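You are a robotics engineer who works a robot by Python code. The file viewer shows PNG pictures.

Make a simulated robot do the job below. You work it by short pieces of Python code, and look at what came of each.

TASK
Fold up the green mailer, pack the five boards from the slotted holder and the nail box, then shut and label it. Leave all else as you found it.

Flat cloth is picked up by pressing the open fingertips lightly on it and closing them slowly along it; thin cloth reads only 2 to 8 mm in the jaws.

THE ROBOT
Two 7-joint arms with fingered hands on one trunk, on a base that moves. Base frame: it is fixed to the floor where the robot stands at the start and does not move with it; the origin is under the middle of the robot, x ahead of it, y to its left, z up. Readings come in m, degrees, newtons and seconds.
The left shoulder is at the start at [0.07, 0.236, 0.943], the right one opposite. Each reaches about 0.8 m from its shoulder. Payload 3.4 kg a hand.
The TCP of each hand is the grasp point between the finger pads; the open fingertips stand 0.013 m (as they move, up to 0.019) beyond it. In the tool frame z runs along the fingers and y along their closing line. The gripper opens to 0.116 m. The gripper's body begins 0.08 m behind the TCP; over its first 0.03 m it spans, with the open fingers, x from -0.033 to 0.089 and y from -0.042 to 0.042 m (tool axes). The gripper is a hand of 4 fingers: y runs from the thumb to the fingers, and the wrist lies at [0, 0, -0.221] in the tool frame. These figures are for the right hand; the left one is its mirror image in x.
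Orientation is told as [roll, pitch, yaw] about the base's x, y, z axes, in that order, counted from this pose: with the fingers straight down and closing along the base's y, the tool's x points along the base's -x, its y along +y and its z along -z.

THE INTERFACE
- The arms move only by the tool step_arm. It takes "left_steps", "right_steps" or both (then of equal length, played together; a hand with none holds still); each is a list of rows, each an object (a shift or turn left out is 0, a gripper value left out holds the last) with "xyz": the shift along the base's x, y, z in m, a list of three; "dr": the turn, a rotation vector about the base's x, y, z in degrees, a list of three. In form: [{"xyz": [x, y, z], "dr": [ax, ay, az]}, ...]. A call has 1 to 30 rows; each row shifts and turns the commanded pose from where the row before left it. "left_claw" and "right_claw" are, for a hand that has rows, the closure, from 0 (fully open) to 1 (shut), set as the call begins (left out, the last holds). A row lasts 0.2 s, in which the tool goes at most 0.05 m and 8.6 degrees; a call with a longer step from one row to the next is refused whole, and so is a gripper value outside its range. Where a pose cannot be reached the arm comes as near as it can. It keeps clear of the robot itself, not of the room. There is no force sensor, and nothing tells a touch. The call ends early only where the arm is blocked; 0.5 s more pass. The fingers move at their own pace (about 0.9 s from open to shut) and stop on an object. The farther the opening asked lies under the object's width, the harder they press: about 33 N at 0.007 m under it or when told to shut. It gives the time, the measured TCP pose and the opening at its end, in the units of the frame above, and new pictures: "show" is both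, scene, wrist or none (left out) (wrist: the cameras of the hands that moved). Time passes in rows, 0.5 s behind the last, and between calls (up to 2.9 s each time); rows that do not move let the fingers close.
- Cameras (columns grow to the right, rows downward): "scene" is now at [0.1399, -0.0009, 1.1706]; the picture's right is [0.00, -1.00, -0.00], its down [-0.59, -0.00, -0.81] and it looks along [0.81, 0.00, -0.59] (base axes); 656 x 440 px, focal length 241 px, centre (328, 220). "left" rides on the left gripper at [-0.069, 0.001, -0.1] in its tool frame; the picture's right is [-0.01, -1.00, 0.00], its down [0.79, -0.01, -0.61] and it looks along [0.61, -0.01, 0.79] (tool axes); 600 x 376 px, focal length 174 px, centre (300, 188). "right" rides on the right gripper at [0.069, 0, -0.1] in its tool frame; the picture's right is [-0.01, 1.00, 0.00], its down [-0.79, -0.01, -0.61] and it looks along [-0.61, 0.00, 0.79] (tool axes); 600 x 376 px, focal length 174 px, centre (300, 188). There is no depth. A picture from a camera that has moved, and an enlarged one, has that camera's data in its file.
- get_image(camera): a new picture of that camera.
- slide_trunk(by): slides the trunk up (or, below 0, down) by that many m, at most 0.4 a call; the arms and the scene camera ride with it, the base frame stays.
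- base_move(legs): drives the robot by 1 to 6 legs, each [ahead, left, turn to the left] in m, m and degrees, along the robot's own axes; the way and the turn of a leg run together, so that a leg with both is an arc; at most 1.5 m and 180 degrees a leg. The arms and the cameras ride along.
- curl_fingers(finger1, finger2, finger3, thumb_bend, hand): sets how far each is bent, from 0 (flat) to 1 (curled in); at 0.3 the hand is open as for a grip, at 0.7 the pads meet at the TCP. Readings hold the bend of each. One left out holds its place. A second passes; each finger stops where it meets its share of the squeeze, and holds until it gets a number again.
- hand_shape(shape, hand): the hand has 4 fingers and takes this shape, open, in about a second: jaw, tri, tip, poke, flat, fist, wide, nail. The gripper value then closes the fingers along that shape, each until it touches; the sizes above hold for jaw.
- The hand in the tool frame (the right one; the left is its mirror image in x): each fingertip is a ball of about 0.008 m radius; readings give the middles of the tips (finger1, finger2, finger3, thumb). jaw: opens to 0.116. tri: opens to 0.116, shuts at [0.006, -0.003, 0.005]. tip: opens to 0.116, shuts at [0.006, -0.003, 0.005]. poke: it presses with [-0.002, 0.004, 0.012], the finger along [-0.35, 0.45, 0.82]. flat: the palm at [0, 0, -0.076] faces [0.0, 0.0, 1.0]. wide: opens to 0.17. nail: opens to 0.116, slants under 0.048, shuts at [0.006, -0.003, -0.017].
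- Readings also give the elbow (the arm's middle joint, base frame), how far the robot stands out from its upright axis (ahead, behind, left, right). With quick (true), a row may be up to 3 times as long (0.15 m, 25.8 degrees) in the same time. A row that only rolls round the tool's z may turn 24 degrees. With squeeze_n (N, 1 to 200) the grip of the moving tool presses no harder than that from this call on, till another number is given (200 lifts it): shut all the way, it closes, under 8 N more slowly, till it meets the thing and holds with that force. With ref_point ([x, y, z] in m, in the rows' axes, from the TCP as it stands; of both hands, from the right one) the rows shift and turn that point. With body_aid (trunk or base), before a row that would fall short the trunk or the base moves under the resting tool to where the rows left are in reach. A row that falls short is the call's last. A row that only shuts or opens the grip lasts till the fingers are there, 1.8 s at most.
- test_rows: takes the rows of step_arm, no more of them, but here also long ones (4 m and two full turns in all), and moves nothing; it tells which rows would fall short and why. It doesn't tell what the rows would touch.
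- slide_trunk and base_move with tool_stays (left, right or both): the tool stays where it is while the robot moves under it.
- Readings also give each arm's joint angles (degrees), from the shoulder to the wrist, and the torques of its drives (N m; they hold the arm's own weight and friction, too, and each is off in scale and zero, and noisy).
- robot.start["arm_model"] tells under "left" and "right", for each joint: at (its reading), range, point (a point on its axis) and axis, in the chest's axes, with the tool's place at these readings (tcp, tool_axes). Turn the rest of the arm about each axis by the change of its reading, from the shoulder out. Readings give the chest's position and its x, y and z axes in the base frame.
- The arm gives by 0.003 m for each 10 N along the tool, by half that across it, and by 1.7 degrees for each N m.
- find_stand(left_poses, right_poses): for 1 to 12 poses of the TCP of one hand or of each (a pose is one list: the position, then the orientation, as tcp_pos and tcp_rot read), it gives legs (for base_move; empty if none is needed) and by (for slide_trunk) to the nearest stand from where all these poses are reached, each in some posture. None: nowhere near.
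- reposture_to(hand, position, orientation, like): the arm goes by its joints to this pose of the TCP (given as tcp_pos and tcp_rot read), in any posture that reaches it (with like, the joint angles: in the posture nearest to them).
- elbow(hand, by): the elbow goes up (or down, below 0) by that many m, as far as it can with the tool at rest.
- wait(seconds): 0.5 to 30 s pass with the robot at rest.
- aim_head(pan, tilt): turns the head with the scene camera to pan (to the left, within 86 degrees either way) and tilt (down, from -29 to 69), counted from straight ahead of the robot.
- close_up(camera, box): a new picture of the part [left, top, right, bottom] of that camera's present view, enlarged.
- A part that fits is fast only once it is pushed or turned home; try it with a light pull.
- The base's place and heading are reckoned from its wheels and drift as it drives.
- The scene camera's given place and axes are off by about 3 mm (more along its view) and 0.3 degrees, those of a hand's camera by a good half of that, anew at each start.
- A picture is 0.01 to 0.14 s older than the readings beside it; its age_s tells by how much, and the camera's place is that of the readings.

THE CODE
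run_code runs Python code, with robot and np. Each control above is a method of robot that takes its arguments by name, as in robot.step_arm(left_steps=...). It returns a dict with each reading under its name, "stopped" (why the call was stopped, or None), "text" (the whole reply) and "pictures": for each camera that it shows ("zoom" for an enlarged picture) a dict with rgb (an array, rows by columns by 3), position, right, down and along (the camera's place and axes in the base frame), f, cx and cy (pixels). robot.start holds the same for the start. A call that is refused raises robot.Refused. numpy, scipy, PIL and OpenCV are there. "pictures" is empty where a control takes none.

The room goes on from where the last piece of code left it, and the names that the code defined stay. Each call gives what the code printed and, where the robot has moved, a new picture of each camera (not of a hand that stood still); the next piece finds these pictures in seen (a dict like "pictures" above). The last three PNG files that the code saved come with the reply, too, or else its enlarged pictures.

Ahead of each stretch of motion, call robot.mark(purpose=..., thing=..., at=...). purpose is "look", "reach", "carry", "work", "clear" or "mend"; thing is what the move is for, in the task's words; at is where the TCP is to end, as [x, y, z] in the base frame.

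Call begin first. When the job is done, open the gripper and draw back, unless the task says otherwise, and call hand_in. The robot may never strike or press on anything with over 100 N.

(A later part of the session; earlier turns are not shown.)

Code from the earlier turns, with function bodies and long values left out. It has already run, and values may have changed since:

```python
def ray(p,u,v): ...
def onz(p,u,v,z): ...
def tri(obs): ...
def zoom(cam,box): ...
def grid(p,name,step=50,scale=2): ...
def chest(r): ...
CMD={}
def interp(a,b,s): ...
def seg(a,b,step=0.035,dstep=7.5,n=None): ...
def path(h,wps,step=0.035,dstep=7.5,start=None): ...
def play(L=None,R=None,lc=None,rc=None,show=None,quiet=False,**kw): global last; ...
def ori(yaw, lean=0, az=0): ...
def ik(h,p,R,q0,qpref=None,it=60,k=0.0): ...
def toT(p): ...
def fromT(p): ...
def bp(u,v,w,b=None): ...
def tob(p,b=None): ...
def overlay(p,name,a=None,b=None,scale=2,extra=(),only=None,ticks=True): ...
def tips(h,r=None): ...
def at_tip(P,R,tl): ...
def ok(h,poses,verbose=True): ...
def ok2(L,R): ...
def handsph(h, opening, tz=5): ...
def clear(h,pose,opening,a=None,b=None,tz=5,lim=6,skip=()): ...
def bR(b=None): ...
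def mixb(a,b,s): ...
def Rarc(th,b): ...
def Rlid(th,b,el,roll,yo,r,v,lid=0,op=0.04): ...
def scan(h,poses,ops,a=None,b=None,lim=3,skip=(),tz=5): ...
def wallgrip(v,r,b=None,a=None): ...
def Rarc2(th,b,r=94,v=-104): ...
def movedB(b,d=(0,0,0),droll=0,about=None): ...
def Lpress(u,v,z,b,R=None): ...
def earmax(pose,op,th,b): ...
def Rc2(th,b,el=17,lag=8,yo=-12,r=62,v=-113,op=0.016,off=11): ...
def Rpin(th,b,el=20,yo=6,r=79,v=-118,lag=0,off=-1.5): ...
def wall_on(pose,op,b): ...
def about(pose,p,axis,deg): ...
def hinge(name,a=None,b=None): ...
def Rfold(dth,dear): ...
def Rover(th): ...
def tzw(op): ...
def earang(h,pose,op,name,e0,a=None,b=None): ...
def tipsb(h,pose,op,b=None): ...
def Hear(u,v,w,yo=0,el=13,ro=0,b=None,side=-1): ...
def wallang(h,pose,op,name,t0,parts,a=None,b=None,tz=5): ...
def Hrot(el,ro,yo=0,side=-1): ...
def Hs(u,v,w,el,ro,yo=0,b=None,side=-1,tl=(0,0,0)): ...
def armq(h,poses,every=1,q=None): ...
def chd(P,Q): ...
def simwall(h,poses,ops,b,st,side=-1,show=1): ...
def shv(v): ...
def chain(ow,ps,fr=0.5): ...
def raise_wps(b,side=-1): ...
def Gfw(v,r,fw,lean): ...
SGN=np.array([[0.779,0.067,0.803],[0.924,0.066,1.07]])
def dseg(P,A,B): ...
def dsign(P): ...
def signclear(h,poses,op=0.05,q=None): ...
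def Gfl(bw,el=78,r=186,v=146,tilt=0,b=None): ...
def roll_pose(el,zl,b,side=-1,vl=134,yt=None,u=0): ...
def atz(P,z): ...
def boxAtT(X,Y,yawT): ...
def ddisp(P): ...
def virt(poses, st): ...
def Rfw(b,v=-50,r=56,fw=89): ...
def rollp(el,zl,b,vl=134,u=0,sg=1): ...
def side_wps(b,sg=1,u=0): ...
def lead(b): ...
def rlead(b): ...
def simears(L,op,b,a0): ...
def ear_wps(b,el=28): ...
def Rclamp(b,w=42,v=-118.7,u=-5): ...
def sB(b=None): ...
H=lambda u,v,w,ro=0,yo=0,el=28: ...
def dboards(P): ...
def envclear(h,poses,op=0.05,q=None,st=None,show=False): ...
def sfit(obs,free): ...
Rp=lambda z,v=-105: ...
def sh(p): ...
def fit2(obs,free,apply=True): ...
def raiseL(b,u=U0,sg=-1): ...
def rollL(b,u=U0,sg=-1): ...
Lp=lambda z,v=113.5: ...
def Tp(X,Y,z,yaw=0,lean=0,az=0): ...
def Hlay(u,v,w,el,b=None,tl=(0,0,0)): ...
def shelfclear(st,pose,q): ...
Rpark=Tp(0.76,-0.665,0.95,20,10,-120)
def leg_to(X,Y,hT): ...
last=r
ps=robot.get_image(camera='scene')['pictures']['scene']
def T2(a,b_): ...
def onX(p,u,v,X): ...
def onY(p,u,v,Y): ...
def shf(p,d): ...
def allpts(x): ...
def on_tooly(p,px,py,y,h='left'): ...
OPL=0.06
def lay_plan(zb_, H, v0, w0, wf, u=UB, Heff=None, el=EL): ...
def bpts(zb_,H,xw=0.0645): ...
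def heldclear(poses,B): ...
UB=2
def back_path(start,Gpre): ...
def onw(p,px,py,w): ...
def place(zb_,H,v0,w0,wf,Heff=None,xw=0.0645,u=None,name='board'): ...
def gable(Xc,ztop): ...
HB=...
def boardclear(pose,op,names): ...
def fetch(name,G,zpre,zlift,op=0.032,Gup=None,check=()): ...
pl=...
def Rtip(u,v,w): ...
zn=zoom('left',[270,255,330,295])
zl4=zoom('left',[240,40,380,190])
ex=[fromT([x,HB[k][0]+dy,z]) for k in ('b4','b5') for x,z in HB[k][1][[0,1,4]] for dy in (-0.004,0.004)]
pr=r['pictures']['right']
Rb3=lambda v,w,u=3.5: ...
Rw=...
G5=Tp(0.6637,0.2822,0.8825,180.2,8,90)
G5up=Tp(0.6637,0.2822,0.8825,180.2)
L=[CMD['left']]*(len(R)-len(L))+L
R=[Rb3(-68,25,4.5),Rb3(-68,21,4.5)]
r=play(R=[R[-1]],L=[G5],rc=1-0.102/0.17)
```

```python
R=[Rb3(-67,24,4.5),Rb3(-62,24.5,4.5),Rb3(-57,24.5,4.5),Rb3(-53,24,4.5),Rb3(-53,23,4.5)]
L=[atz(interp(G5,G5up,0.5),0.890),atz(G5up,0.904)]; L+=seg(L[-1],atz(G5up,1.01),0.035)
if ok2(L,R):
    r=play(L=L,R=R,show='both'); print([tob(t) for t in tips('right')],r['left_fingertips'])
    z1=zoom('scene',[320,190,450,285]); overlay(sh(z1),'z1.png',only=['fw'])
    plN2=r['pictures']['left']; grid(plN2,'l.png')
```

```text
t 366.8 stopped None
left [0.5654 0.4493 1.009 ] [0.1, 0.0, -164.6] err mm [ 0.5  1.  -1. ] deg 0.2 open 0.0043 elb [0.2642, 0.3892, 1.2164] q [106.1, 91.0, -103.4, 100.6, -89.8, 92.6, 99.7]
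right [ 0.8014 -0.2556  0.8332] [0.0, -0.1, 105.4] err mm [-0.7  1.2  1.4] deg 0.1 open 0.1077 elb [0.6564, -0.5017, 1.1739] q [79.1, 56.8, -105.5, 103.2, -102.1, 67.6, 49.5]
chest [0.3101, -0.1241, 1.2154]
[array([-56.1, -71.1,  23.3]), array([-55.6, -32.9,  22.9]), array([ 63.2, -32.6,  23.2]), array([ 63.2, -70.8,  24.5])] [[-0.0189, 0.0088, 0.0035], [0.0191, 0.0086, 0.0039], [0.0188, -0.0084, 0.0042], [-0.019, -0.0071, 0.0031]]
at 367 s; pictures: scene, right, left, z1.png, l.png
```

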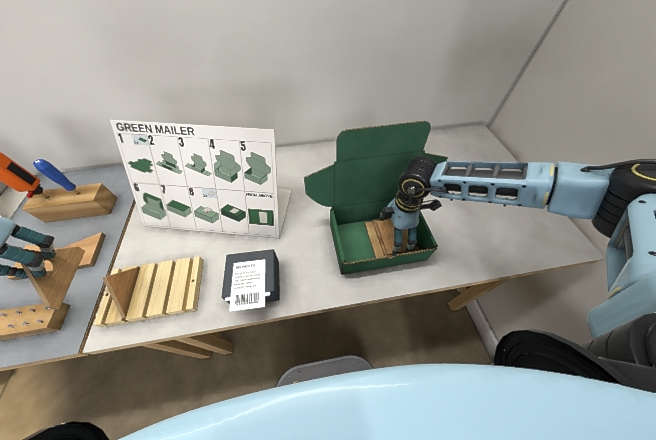

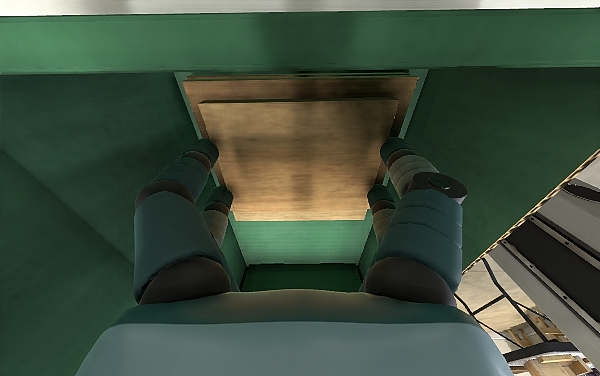

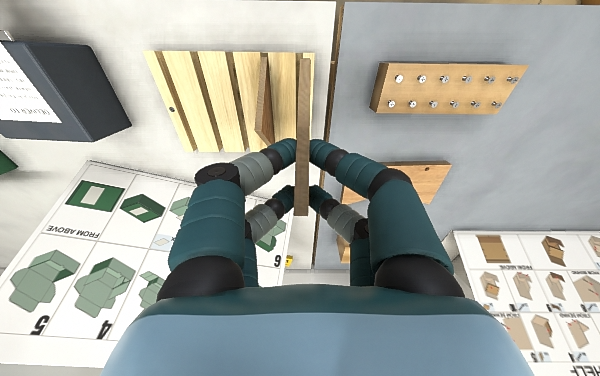

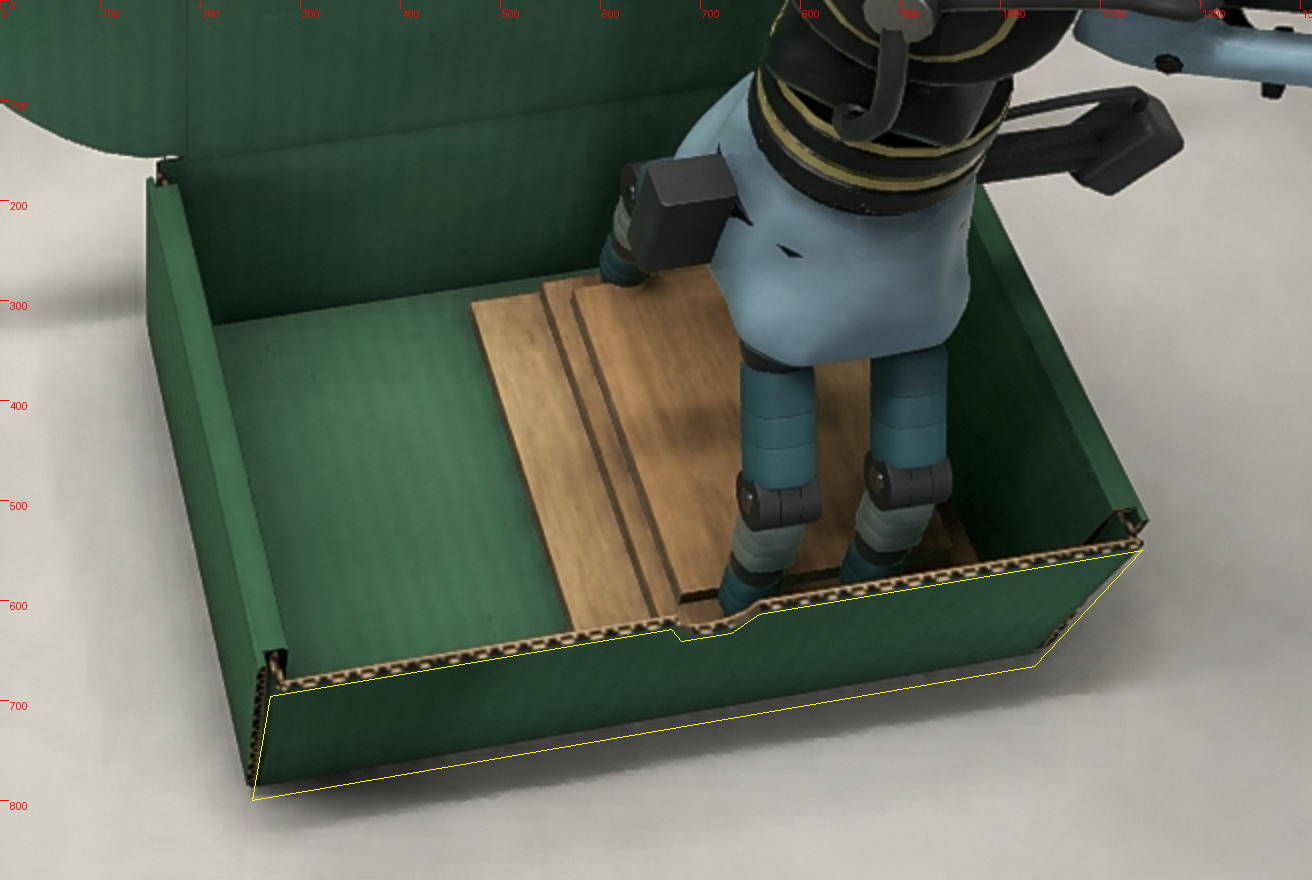

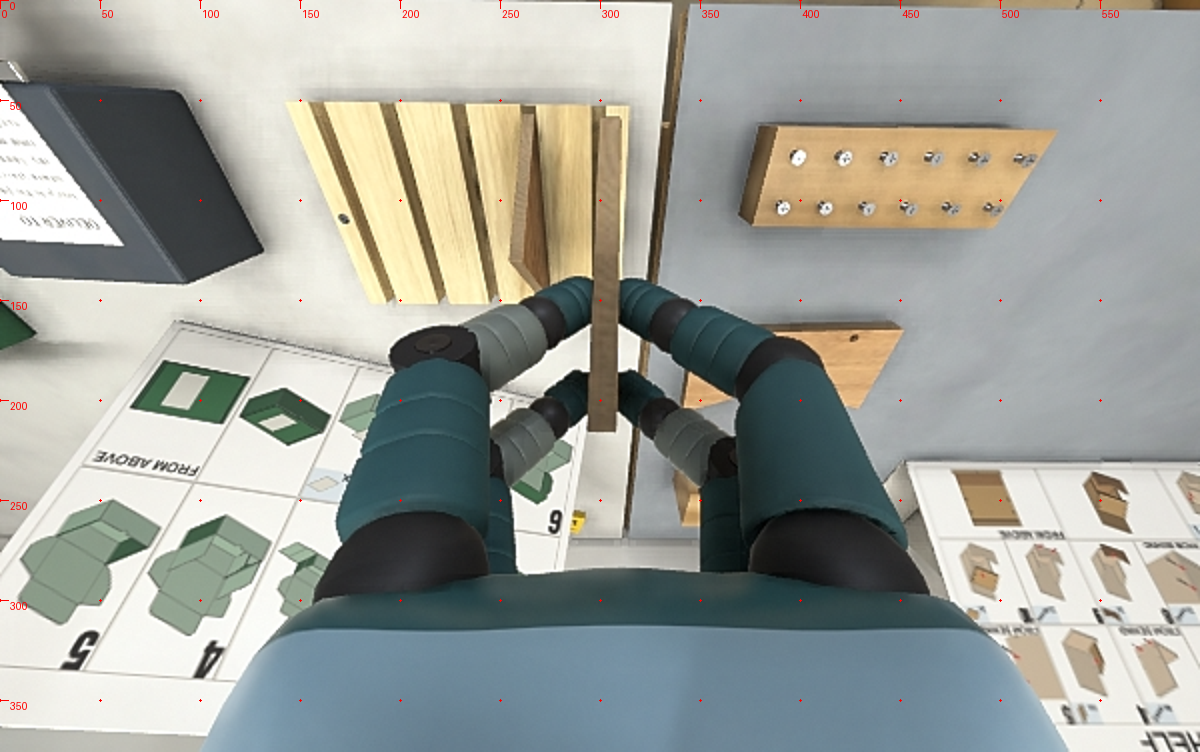

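```python
import inspect
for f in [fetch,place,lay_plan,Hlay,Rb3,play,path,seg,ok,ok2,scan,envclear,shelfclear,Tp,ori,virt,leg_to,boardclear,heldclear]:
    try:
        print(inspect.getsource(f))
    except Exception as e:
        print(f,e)
print(CMD)
```

```text
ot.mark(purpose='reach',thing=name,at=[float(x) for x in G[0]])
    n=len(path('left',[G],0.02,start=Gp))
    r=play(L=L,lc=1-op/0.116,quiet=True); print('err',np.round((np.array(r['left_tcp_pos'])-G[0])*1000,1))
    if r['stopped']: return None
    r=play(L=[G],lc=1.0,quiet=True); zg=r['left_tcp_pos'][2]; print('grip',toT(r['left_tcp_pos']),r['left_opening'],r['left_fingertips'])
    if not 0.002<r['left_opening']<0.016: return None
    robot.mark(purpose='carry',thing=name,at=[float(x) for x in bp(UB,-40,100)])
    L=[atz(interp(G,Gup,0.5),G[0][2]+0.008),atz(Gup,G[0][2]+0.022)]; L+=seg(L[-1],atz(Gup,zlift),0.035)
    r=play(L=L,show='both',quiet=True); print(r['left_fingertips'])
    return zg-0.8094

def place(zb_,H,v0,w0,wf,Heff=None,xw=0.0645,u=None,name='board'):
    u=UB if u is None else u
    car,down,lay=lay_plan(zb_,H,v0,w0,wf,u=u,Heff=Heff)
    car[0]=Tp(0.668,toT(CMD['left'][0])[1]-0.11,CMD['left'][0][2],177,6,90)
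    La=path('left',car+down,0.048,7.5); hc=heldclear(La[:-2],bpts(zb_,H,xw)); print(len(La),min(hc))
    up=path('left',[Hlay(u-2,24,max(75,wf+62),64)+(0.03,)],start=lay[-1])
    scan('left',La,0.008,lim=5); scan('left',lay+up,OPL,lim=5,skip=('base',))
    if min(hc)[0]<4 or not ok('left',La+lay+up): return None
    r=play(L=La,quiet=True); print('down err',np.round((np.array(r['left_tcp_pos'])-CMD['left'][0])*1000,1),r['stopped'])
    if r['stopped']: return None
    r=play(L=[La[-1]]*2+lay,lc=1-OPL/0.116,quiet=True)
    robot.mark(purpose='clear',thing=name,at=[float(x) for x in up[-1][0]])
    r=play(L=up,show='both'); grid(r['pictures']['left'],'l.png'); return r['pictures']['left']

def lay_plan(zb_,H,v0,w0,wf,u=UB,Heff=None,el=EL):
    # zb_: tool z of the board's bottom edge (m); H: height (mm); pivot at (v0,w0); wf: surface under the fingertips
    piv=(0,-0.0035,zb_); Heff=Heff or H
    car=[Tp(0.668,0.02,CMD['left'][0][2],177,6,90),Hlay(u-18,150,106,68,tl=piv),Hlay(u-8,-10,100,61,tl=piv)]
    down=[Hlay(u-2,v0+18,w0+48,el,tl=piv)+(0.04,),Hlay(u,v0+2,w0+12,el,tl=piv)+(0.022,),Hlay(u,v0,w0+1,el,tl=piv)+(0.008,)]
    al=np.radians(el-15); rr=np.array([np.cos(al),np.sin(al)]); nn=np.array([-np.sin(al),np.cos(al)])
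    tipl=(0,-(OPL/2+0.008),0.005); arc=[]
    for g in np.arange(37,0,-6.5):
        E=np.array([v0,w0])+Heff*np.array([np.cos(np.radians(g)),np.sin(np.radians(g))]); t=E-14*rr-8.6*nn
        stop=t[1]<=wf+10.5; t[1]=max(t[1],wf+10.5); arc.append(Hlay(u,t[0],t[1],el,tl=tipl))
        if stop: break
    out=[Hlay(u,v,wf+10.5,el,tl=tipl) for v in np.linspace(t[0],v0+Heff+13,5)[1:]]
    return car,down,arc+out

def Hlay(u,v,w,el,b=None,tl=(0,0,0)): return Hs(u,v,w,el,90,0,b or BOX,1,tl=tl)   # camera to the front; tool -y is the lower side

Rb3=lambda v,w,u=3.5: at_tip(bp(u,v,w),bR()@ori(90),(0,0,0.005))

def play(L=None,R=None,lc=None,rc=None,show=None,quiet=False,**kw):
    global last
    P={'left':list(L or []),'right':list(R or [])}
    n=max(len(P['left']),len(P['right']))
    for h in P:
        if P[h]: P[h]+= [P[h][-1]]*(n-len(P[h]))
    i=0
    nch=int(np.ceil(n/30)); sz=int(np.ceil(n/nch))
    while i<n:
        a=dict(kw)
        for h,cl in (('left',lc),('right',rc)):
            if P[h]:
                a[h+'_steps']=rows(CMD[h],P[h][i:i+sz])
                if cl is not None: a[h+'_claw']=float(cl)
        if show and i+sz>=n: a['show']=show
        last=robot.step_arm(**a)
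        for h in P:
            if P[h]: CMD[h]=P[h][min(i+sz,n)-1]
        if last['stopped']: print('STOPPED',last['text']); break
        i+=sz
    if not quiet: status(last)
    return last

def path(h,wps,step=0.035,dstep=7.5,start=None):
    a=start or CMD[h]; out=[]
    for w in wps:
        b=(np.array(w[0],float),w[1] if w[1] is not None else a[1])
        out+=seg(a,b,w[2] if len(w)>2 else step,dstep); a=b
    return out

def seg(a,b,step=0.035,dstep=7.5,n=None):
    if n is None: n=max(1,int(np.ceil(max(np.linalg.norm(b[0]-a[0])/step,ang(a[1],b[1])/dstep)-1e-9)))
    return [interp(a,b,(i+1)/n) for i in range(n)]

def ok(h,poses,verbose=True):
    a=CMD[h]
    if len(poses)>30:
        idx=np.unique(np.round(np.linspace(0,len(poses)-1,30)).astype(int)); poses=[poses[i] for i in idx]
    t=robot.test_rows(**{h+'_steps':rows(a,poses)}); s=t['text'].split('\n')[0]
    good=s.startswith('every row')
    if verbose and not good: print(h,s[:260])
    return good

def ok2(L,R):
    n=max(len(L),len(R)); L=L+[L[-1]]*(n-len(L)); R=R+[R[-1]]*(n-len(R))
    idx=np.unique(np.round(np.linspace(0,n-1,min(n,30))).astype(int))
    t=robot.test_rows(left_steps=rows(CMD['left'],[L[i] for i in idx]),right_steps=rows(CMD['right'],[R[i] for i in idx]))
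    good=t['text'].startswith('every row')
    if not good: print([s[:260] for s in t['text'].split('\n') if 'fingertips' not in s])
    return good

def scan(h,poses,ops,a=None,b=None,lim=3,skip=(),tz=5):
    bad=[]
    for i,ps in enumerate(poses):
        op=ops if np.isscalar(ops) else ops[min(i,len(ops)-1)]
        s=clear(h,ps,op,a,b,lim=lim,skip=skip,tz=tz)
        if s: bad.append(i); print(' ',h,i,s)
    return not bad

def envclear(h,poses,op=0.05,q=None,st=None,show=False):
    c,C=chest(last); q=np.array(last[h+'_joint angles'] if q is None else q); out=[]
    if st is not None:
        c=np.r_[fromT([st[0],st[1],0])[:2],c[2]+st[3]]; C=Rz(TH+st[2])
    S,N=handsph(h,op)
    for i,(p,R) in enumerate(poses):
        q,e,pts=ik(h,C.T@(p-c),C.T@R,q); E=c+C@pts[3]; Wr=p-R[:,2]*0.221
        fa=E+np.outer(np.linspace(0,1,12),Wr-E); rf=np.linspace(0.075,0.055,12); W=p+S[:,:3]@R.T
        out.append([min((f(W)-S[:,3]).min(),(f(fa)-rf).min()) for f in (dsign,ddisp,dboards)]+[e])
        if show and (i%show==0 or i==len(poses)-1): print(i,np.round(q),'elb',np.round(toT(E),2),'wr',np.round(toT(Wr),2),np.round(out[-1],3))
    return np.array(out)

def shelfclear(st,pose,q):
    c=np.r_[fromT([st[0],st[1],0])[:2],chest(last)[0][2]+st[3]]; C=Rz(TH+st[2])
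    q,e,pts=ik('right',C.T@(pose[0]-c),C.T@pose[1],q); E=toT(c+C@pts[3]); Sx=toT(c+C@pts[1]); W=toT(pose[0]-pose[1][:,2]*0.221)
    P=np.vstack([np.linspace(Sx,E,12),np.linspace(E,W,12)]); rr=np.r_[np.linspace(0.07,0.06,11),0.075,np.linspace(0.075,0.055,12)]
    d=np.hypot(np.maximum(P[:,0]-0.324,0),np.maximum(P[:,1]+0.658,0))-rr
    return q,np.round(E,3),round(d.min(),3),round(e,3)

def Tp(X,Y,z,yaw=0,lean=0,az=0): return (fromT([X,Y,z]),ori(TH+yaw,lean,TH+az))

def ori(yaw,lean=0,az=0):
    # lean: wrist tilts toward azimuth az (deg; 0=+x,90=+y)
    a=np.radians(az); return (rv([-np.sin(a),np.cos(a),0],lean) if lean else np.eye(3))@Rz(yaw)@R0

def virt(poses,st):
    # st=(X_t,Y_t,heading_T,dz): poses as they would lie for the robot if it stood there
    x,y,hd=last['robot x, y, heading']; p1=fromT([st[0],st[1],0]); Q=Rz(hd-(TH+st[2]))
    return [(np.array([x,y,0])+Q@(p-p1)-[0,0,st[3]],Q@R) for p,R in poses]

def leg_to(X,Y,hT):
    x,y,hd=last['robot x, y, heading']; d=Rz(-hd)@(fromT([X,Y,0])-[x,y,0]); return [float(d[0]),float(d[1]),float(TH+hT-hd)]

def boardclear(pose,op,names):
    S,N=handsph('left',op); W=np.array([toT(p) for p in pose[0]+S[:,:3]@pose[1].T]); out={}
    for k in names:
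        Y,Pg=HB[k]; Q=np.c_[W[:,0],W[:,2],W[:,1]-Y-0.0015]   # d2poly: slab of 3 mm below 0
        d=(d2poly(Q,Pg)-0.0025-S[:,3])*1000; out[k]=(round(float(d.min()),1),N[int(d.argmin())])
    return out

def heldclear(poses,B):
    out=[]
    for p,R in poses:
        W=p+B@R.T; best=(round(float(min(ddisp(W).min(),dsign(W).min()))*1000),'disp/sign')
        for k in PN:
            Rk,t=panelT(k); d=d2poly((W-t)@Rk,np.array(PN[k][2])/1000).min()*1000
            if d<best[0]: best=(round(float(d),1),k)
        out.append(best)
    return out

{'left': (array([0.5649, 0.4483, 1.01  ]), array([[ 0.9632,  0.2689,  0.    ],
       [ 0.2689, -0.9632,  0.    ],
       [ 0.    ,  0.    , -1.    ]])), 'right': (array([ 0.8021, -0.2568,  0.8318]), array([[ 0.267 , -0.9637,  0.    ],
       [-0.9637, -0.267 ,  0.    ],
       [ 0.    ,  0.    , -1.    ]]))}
at 367 s; pictures: none, as the robot has not moved
```

```python
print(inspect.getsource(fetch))
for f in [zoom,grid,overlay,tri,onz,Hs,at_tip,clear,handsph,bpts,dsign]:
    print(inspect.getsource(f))
print(HB.keys(), last['right_opening'], last['left_opening'])
pl=robot.get_image('left')['pictures']['left']; grid(pl,'l.png')
ps=robot.get_image('scene')['pictures']['scene']; grid(ps,'s.png')
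```

```text
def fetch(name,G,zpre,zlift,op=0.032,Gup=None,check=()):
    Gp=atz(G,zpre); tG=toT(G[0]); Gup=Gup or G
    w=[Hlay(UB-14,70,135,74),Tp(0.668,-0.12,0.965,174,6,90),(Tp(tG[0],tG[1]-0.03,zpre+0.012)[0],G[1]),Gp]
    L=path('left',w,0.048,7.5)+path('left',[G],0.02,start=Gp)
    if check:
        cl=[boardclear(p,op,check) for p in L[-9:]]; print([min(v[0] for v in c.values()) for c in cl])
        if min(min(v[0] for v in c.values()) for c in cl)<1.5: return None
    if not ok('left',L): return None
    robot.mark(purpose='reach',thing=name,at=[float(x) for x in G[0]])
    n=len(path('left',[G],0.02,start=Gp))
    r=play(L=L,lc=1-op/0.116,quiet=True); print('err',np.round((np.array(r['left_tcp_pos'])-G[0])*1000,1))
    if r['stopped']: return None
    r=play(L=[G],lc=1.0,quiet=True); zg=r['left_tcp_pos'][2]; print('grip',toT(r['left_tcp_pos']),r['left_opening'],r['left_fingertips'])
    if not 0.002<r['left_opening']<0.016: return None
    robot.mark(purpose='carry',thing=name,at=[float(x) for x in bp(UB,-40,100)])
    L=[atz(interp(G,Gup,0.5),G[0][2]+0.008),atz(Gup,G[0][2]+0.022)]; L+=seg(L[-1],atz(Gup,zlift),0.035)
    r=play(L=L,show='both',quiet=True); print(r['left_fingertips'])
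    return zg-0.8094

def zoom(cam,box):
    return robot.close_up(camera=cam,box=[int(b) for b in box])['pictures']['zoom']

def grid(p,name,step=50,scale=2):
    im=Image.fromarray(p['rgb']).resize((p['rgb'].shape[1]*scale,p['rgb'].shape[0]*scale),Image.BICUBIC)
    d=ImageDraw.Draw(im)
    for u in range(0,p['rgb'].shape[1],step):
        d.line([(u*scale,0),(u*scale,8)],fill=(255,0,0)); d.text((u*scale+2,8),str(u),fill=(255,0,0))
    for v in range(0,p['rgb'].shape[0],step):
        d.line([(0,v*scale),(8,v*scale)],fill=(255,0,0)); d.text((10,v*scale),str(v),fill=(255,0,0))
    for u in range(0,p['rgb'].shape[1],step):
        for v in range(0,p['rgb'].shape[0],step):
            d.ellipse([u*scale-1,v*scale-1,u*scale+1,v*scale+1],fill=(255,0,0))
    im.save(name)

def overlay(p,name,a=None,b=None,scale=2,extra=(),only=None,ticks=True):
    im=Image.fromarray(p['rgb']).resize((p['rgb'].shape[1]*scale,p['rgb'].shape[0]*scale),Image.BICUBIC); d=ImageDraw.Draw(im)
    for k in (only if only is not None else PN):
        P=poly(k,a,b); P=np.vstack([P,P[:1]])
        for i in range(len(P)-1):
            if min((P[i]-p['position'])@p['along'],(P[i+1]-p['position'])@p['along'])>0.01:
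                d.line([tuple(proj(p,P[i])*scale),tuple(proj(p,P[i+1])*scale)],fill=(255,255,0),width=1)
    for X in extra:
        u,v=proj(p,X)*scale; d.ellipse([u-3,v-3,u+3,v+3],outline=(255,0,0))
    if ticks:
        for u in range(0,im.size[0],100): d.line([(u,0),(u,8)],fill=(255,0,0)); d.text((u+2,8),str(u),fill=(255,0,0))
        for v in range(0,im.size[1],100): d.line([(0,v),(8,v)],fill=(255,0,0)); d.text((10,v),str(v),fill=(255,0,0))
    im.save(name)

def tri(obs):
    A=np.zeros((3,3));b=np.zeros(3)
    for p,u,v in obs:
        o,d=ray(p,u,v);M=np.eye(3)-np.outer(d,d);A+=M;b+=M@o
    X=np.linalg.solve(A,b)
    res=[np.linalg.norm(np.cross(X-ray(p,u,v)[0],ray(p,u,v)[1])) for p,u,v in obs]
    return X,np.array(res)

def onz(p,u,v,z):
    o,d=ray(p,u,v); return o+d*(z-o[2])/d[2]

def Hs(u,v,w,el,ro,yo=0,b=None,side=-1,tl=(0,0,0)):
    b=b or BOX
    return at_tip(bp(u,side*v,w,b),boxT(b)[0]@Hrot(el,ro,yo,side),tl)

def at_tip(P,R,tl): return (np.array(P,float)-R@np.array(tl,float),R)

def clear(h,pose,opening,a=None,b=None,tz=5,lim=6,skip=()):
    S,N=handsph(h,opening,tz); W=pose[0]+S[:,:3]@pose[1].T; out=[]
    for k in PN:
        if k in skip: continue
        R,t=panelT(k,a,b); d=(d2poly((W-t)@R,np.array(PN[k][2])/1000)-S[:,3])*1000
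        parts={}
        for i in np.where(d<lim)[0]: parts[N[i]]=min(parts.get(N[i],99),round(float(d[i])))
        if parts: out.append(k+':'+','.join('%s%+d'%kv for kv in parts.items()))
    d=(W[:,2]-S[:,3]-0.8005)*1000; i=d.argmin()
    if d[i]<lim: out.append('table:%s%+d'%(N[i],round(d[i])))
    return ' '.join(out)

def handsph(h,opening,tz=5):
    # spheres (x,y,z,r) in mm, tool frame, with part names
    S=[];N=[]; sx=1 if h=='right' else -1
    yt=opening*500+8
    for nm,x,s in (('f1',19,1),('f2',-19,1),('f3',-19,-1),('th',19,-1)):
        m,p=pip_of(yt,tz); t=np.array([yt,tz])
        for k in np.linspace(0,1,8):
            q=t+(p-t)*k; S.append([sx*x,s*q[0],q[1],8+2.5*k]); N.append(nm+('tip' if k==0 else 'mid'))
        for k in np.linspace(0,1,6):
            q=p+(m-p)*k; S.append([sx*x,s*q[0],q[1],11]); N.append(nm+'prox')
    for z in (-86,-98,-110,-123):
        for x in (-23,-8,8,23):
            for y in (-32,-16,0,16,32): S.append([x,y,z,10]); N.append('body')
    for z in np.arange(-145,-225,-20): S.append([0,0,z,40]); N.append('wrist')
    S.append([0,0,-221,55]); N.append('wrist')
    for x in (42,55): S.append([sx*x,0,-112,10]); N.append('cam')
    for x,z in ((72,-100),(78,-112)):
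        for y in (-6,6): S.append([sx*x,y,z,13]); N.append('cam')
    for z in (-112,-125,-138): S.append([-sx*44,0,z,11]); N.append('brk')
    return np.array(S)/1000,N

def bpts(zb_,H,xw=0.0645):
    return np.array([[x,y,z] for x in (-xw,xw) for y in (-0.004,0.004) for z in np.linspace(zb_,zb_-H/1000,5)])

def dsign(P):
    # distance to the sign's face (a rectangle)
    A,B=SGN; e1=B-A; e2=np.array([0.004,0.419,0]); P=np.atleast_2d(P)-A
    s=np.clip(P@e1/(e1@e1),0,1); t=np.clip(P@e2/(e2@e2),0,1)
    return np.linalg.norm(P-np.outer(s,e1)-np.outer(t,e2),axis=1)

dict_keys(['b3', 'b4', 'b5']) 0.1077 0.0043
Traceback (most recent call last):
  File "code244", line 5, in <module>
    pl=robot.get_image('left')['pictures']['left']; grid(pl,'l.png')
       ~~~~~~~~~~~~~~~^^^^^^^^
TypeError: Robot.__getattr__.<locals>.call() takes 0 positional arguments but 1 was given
at 367 s; pictures: none, as the robot has not moved
```

```python
pl=robot.get_image(camera='left')['pictures']['left']; grid(pl,'l.png')
ps=robot.get_image(camera='scene')['pictures']['scene']; grid(ps,'s.png')
pr=robot.get_image(camera='right')['pictures']['right']; grid(pr,'r.png')
print(HB['b5'],HB['b4'])
```

```text
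(0.282, array([[0.6637, 0.917 ],
       [0.5987, 0.826 ],
       [0.5987, 0.809 ],
       [0.7287, 0.809 ],
       [0.7287, 0.826 ]])) (0.2365, array([[0.6633, 0.917 ],
       [0.5983, 0.826 ],
       [0.5983, 0.809 ],
       [0.7283, 0.809 ],
       [0.7283, 0.826 ]]))
at 367 s; pictures: l.png, s.png, r.png
```

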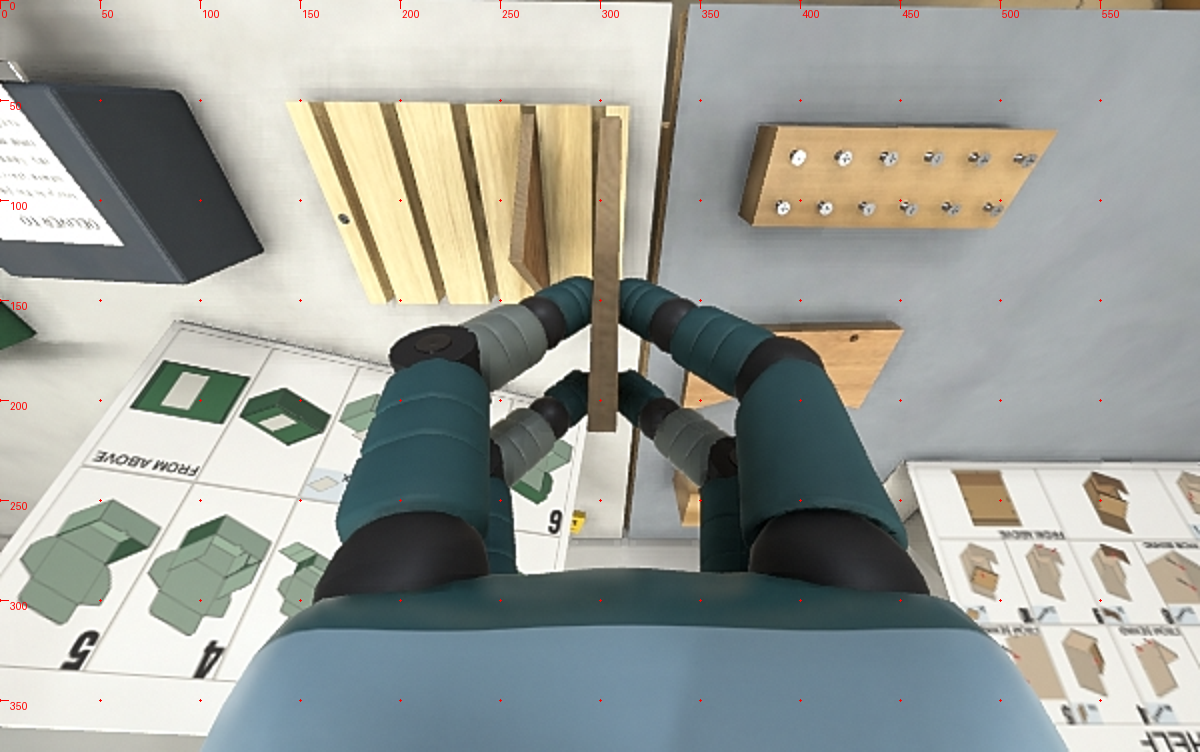

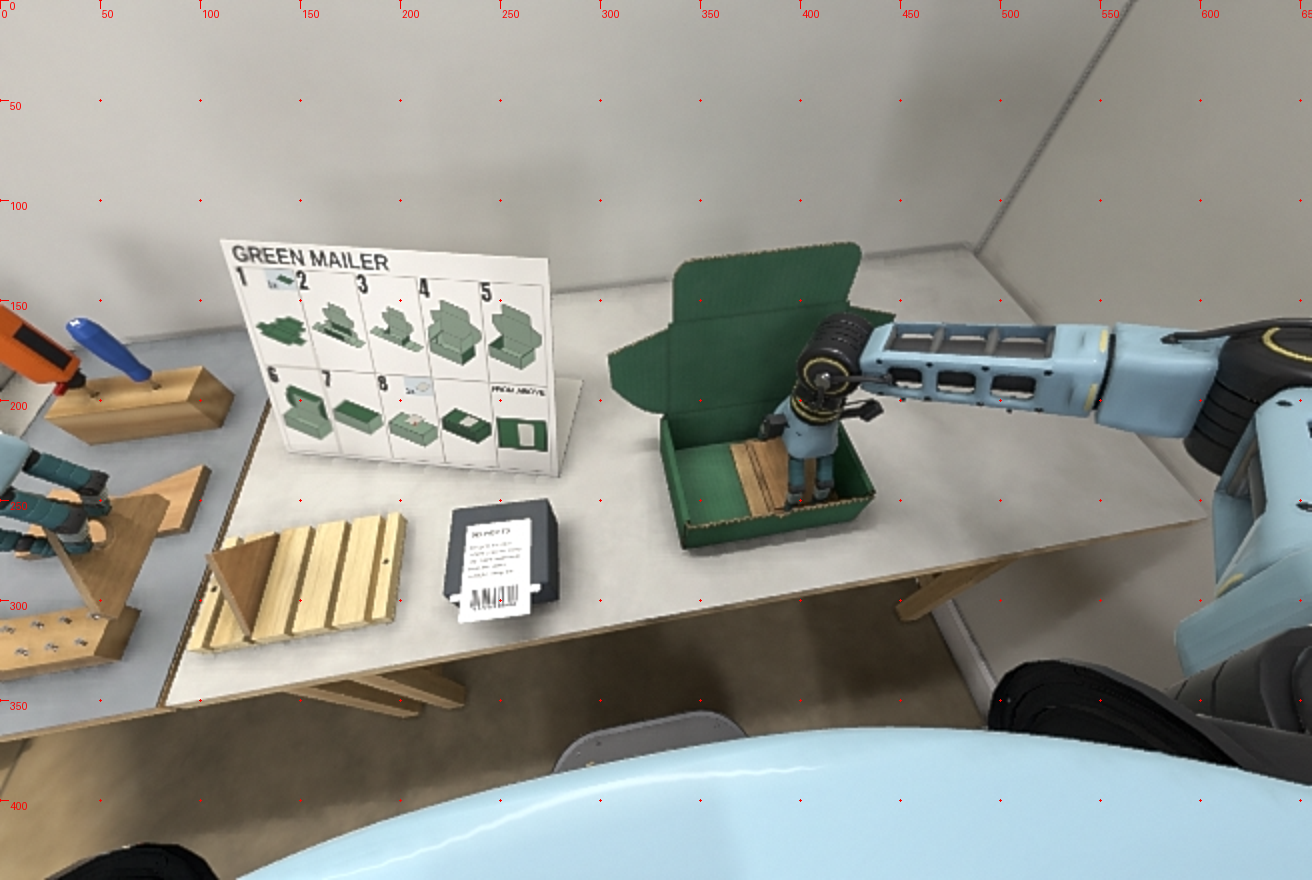

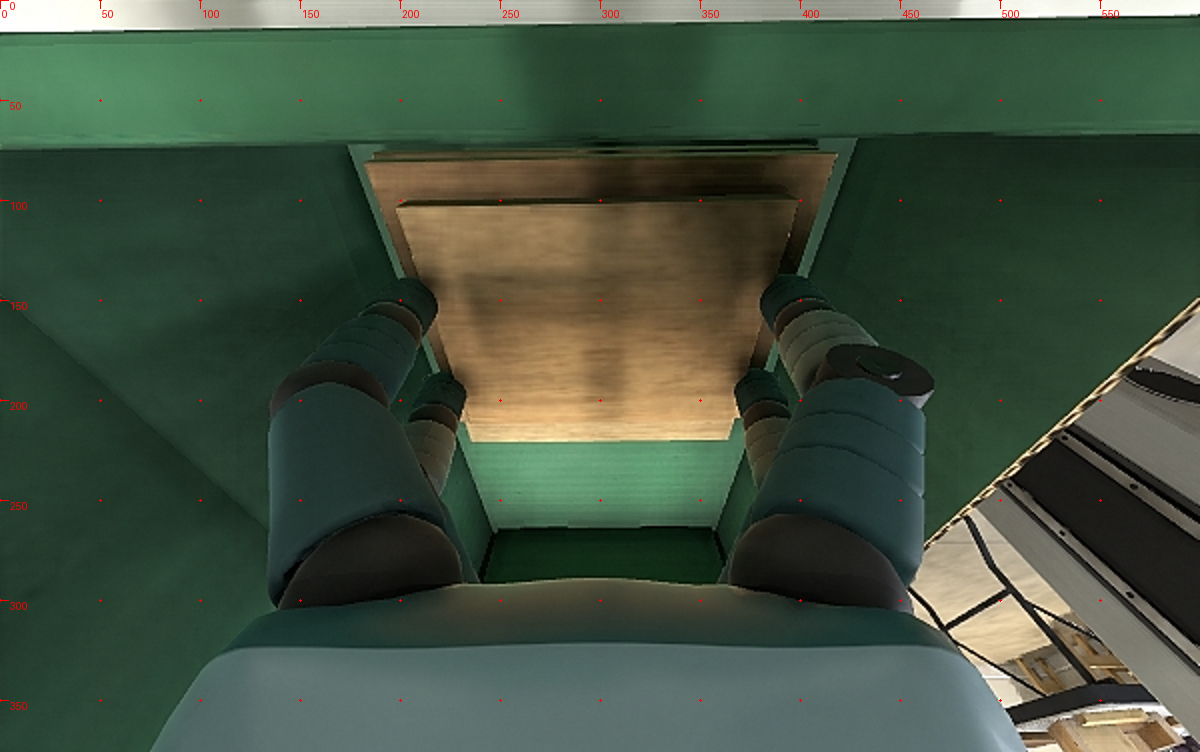

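```python
zn3=zoom('left',[262,238,322,276]); grid(zn3,'z.png'); grid(zn,'z0.png')
print(zn3['position'],zn['position'],toT(zn3['position']),toT(zn['position']))
```

```text
[0.5    0.4314 1.1082] [0.4964 0.4423 1.0462] [0.5966 0.2831 1.1082] [0.596  0.2946 1.0462]
at 367 s; pictures: z.png, z0.png
```

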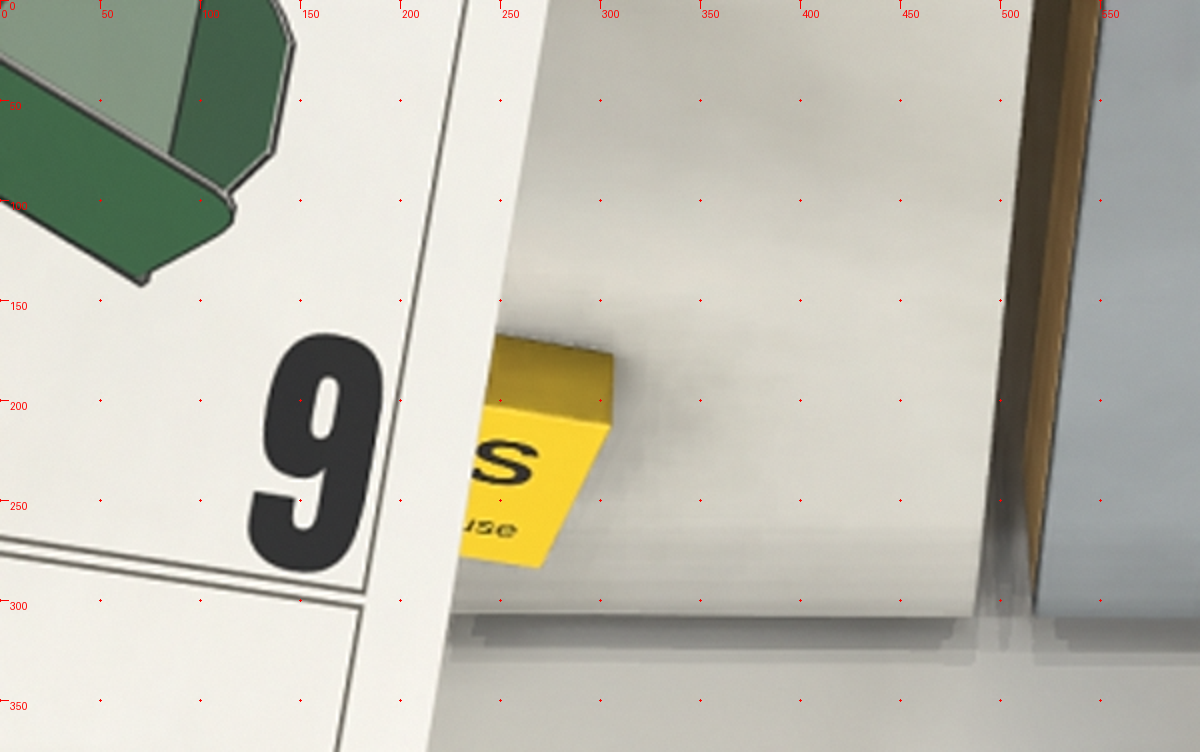

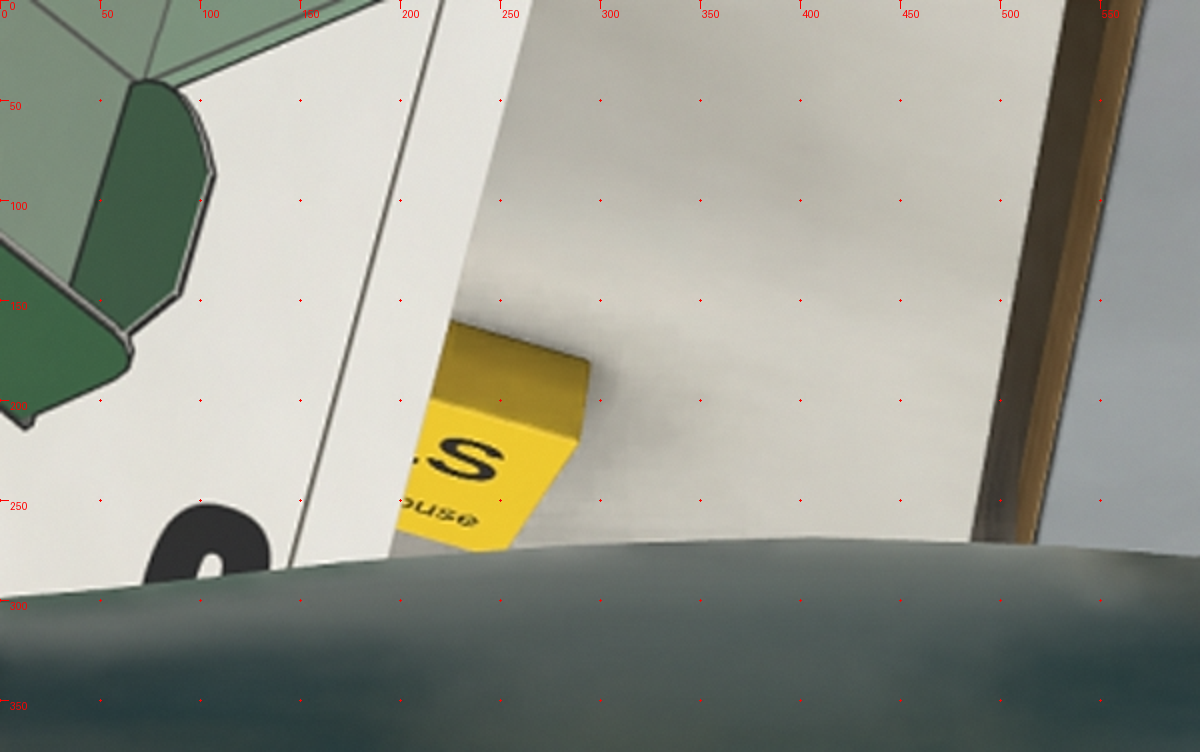

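```python
A1=onz(zn3,613/2,353/2,0.8005); A0=onz(zn,590/2,361/2,0.8005); print('bottom FL',toT(A1),toT(A0))
print('bottom front further',toT(onz(zn3,496/2,333/2,0.8005)),toT(onz(zn,452/2,320/2,0.8005)))
# top corner: above the bottom one
for p,A,(u,v) in ((zn3,A1,(611,425)),(zn,A0,(578,440))):
    o,d=ray(p,u/2,v/2); t=((A-o)[:2]@d[:2])/(d[:2]@d[:2]); print('top z',(o+d*t)[2])
for z in (0.8205,0.8225):
    print(z,'TFL',toT(onz(zn3,611/2,425/2,z)),'TBL',toT(onz(zn3,540/2,567/2,z)),'back edge',toT(onz(zn3,458/2,555/2,z)),'front edge',toT(onz(zn3,484/2,404/2,z)))
print('table back',toT(onz(zn3,700/2,616/2,0.8005)),'table left',toT(onz(zn3,975/2,612/2,0.8005)),toT(onz(zn3,1030/2,0,0.8005)))
print('sign left edge')
print(tri([(zn3,611/2,425/2),(zn,578/2,440/2)]))
print(SGN, [toT(s) for s in SGN])
```

```text
bottom FL [1.1036 0.2646 0.8005] [1.1033 0.2634 0.8005]
bottom front further [1.0981 0.246  0.8005] [1.0967 0.2418 0.8005]
top z 0.8128875149834327
top z 0.8126144483521353
0.8205 TFL [1.0906 0.2652 0.8205] TBL [1.1328 0.2531 0.8205] back edge [1.1292 0.24   0.8205] front edge [1.0849 0.2459 0.8205]
0.8225 TFL [1.0871 0.2653 0.8225] TBL [1.129  0.2533 0.8225] back edge [1.1255 0.2403 0.8225] front edge [1.0815 0.2462 0.8225]
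table back [1.1863 0.2786 0.8005] table left [1.1844 0.3268 0.8005] [1.0114 0.3264 0.8005]
sign left edge
(array([0.9941, 0.5476, 0.8126]), array([0.0008, 0.0008]))
[[0.779 0.067 0.803]
 [0.924 0.066 1.07 ]] [array([ 0.7688, -0.1423,  0.803 ]), array([ 0.9084, -0.1817,  1.07  ])]
at 367 s; pictures: none, as the robot has not moved
```

```python
print('TBL',toT(onz(zn3,540/2,567/2,0.8128)),toT(onz(zn3,611/2,425/2,0.8128)),toT(onz(zn3,458/2,555/2,0.8128)))
def gpts(zb_):
    P=[(-65,0),(65,0),(-65,15),(65,15),(-32,62),(32,62),(0,108),(0,0)]
    return np.array([[x/1000,y,zb_-h/1000] for x,h in P for y in (-0.004,0.004)])
def plan_g(zb_,v0,w0,wf,el=50,Heff=92,ext=12,u=UB):
    car,down,lay=lay_plan(zb_,108,v0,w0,wf,u=u,Heff=Heff,el=el)
    tipl=(0,-(OPL/2+0.008),0.005)
    lay.append(Hlay(u,v0+Heff+13+ext,wf+11.5,el,tl=tipl))
    return car,down,lay
zg5=0.8805-0.8094
car,down,lay=plan_g(zg5,-70,24,16)
car[0]=Tp(0.668,toT(CMD['left'][0])[1]-0.11,CMD['left'][0][2],177,6,90)
La=path('left',car+down,0.048,7.5); print(len(La),heldclear(La[:-2],gpts(zg5)))
up=path('left',[Hlay(UB-2,30,85,60)+(0.03,)],start=lay[-1])
scan('left',La,0.008,lim=8); scan('left',lay+up,OPL,lim=8,skip=('base',))
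print(ok('left',La+lay+up))
print([np.round(tob(p[0]),0) for p in lay+up])
print(envclear('left',La+lay+up,show=4).min(0))
print(toT(Rpark[0]))
Rr=[CMD['right']]*2+path('right',[Rb3(-53,60,4.0)+(0.02,),(Rb3(-50,125,-8)[0],CMD['right'][1],0.04),Rpark],0.045)
scan('right',Rr,0.119,lim=8,tz=0)
print(len(Rr),ok('right',Rr))
```

```text
TBL [1.1471 0.2523 0.8128] [1.1038 0.2647 0.8128] [1.1434 0.2389 0.8128]
22 [(190, 'disp/sign'), (179, 'disp/sign'), (168, 'disp/sign'), (134, 'disp/sign'), (90, 'disp/sign'), (54, 'disp/sign'), (40, 'disp/sign'), (37, 'disp/sign'), (34, 'disp/sign'), (48, 'disp/sign'), (48.8, 'flL'), (30.3, 'roL'), (17.1, 'roL'), (22.8, 'fw'), (22.5, 'fw'), (22.8, 'fw'), (16.8, 'fw'), (18.8, 'fw'), (17.8, 'bw'), (15.5, 'bw')]
  left 10 iwL:f3mid+7,f3prox+6,thmid+7,thprox+6
True
[array([  2., -29.,  92.]), array([  2., -23.,  84.]), array([  2., -18.,  75.]), array([  2., -15.,  65.]), array([  2., -12.,  55.]), array([ 2., -7., 55.]), array([ 2., -2., 55.]), array([ 2.,  4., 55.]), array([ 2.,  9., 55.]), array([ 2., 21., 56.]), array([ 1., 26., 70.]), array([-0., 30., 85.])]
0 [ 106.   90. -103.  105.  -87.   92.  105.] elb [0.37 0.31 1.22] wr [0.66 0.25 1.23] [0.247 0.245 0.056 0.   ]
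4 [ 104.   77. -104.  118.  -80.   82.  128.] elb [0.42 0.29 1.23] wr [0.67 0.12 1.22] [0.201 0.124 0.044 0.   ]
8 [  99.   50. -103.  117.  -80.   67.  153.] elb [0.53 0.23 1.24] wr [ 0.68 -0.04  1.2 ] [0.146 0.081 0.129 0.   ]
12 [  94.   21. -101.  100.  -83.   57.  167.] elb [0.6  0.1  1.23] wr [ 0.69 -0.18  1.18] [0.141 0.126 0.208 0.   ]
16 [ 85.   1. -99.  78. -84.  47. 164.] elb [0.61 0.01 1.19] wr [ 0.7  -0.28  1.13] [0.18  0.208 0.18  0.   ]
20 [  74.   -5. -100.   66.  -85.   39.  154.] elb [ 0.59 -0.02  1.14] wr [ 0.7  -0.29  1.06] [0.156 0.15  0.145 0.   ]
24 [  73.   -4. -100.   66.  -85.   38.  153.] elb [ 0.59 -0.01  1.13] wr [ 0.7  -0.28  1.05] [0.149 0.14  0.137 0.   ]
28 [  71.   -1. -101.   68.  -85.   36.  152.] elb [0.59 0.   1.12] wr [ 0.7  -0.27  1.03] [0.135 0.12  0.123 0.   ]
32 [  77.    2. -103.   75.  -87.   40.  158.] elb [0.6  0.02 1.15] wr [ 0.7  -0.26  1.06] [0.142 0.142 0.139 0.   ]
33 [  81.    1. -103.   75.  -87.   46.  162.] elb [0.6  0.01 1.16] wr [ 0.7  -0.27  1.08] [0.156 0.167 0.159 0.   ]
[0.1264 0.0761 0.0408 0.    ]
[ 0.76  -0.665  0.95 ]
  right 0 bw:f3tip+2,f3mid+4,thtip+2,thmid+4
  right 1 bw:f3tip+2,f3mid+4,thtip+2,thmid+4
  right 2 bw:f3tip+4,f3mid+5,thtip+4,thmid+5
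  right 3 bw:f3tip+5,f3mid+7,thtip+5,thmid+7
  right 7 lid:f3tip+7
  right 8 lid:f3tip+4,f3mid+5 flR:f3tip+1,f3mid+3
  right 9 flR:f3tip-3,f3mid-2,f3prox+8
  right 10 flR:f3tip-5,f3mid-5,f3prox+4
16 True
at 367 s; pictures: scene
```

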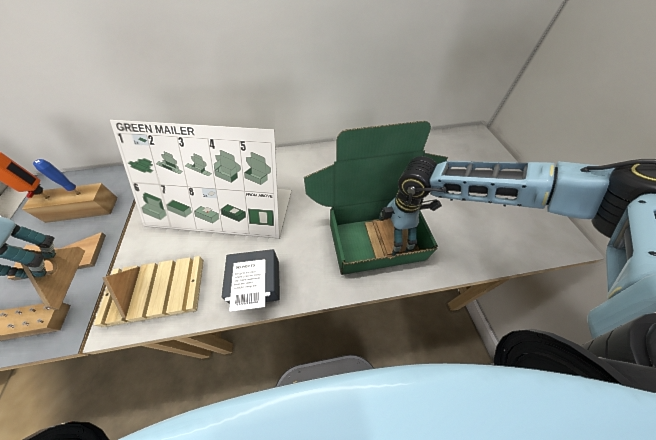

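```python
am=robot.start['arm_model']['left']
print(am.keys() if isinstance(am,dict) else type(am))
import json; print(json.dumps(am,default=lambda o:np.round(o,3).tolist())[:2000])
print(last['text'])
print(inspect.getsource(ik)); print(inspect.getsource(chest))
```

```text
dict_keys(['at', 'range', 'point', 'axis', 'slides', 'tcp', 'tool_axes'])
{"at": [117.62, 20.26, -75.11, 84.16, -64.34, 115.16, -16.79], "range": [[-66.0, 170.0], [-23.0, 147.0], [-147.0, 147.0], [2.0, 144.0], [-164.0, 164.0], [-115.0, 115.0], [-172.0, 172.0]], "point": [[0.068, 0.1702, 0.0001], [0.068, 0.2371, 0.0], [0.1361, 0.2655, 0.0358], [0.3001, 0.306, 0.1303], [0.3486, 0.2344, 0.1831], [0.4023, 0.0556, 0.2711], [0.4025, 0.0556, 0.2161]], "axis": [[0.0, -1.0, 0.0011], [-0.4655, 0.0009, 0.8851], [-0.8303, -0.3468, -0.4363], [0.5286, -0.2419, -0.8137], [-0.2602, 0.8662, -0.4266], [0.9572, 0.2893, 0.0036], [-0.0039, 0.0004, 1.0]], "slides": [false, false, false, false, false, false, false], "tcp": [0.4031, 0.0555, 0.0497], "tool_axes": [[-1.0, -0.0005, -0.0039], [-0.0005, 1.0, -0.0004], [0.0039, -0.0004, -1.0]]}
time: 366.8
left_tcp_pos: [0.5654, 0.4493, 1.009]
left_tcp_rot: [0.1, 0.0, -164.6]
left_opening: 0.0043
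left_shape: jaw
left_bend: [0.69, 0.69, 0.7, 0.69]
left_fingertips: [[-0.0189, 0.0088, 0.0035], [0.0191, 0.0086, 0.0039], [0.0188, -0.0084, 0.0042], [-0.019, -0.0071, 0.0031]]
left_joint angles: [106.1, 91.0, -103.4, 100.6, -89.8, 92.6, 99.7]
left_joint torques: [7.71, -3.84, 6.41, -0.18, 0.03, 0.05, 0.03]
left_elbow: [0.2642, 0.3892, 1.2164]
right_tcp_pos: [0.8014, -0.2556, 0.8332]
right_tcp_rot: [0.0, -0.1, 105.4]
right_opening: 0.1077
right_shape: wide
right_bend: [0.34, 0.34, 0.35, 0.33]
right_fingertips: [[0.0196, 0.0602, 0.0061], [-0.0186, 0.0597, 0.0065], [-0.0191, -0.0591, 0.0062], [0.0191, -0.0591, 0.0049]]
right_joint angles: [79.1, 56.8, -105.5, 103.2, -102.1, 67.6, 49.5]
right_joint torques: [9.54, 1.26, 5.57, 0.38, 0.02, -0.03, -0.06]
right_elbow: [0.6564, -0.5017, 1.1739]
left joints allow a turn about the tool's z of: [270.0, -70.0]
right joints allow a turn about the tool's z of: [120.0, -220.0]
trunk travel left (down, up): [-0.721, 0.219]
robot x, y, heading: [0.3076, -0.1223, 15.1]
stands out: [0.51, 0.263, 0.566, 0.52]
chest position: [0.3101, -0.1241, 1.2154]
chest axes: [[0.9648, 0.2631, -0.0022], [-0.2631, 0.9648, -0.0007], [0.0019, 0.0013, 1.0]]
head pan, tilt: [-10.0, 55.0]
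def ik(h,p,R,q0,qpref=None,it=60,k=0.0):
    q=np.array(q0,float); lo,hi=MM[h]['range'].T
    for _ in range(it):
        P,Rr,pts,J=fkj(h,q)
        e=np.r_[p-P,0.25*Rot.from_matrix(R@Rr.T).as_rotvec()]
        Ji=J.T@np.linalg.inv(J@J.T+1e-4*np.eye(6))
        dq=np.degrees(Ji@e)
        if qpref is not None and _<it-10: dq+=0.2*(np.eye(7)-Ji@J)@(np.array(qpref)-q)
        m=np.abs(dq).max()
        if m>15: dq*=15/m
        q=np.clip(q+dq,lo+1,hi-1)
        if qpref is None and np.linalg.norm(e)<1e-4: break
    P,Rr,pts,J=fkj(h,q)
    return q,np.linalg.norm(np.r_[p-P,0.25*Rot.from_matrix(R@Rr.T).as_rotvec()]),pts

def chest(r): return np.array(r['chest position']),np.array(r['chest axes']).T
at 367 s; pictures: none, as the robot has not moved
```

```python
ps=seen['scene'] if 'scene' in seen else ps
z1=zoom('scene',[0,130,150,230]); grid(z1,'z.png')
z2=zoom('left',[325,215,405,275]); grid(z2,'z2.png')
```

```text
at 367 s; pictures: z.png, z2.png
```

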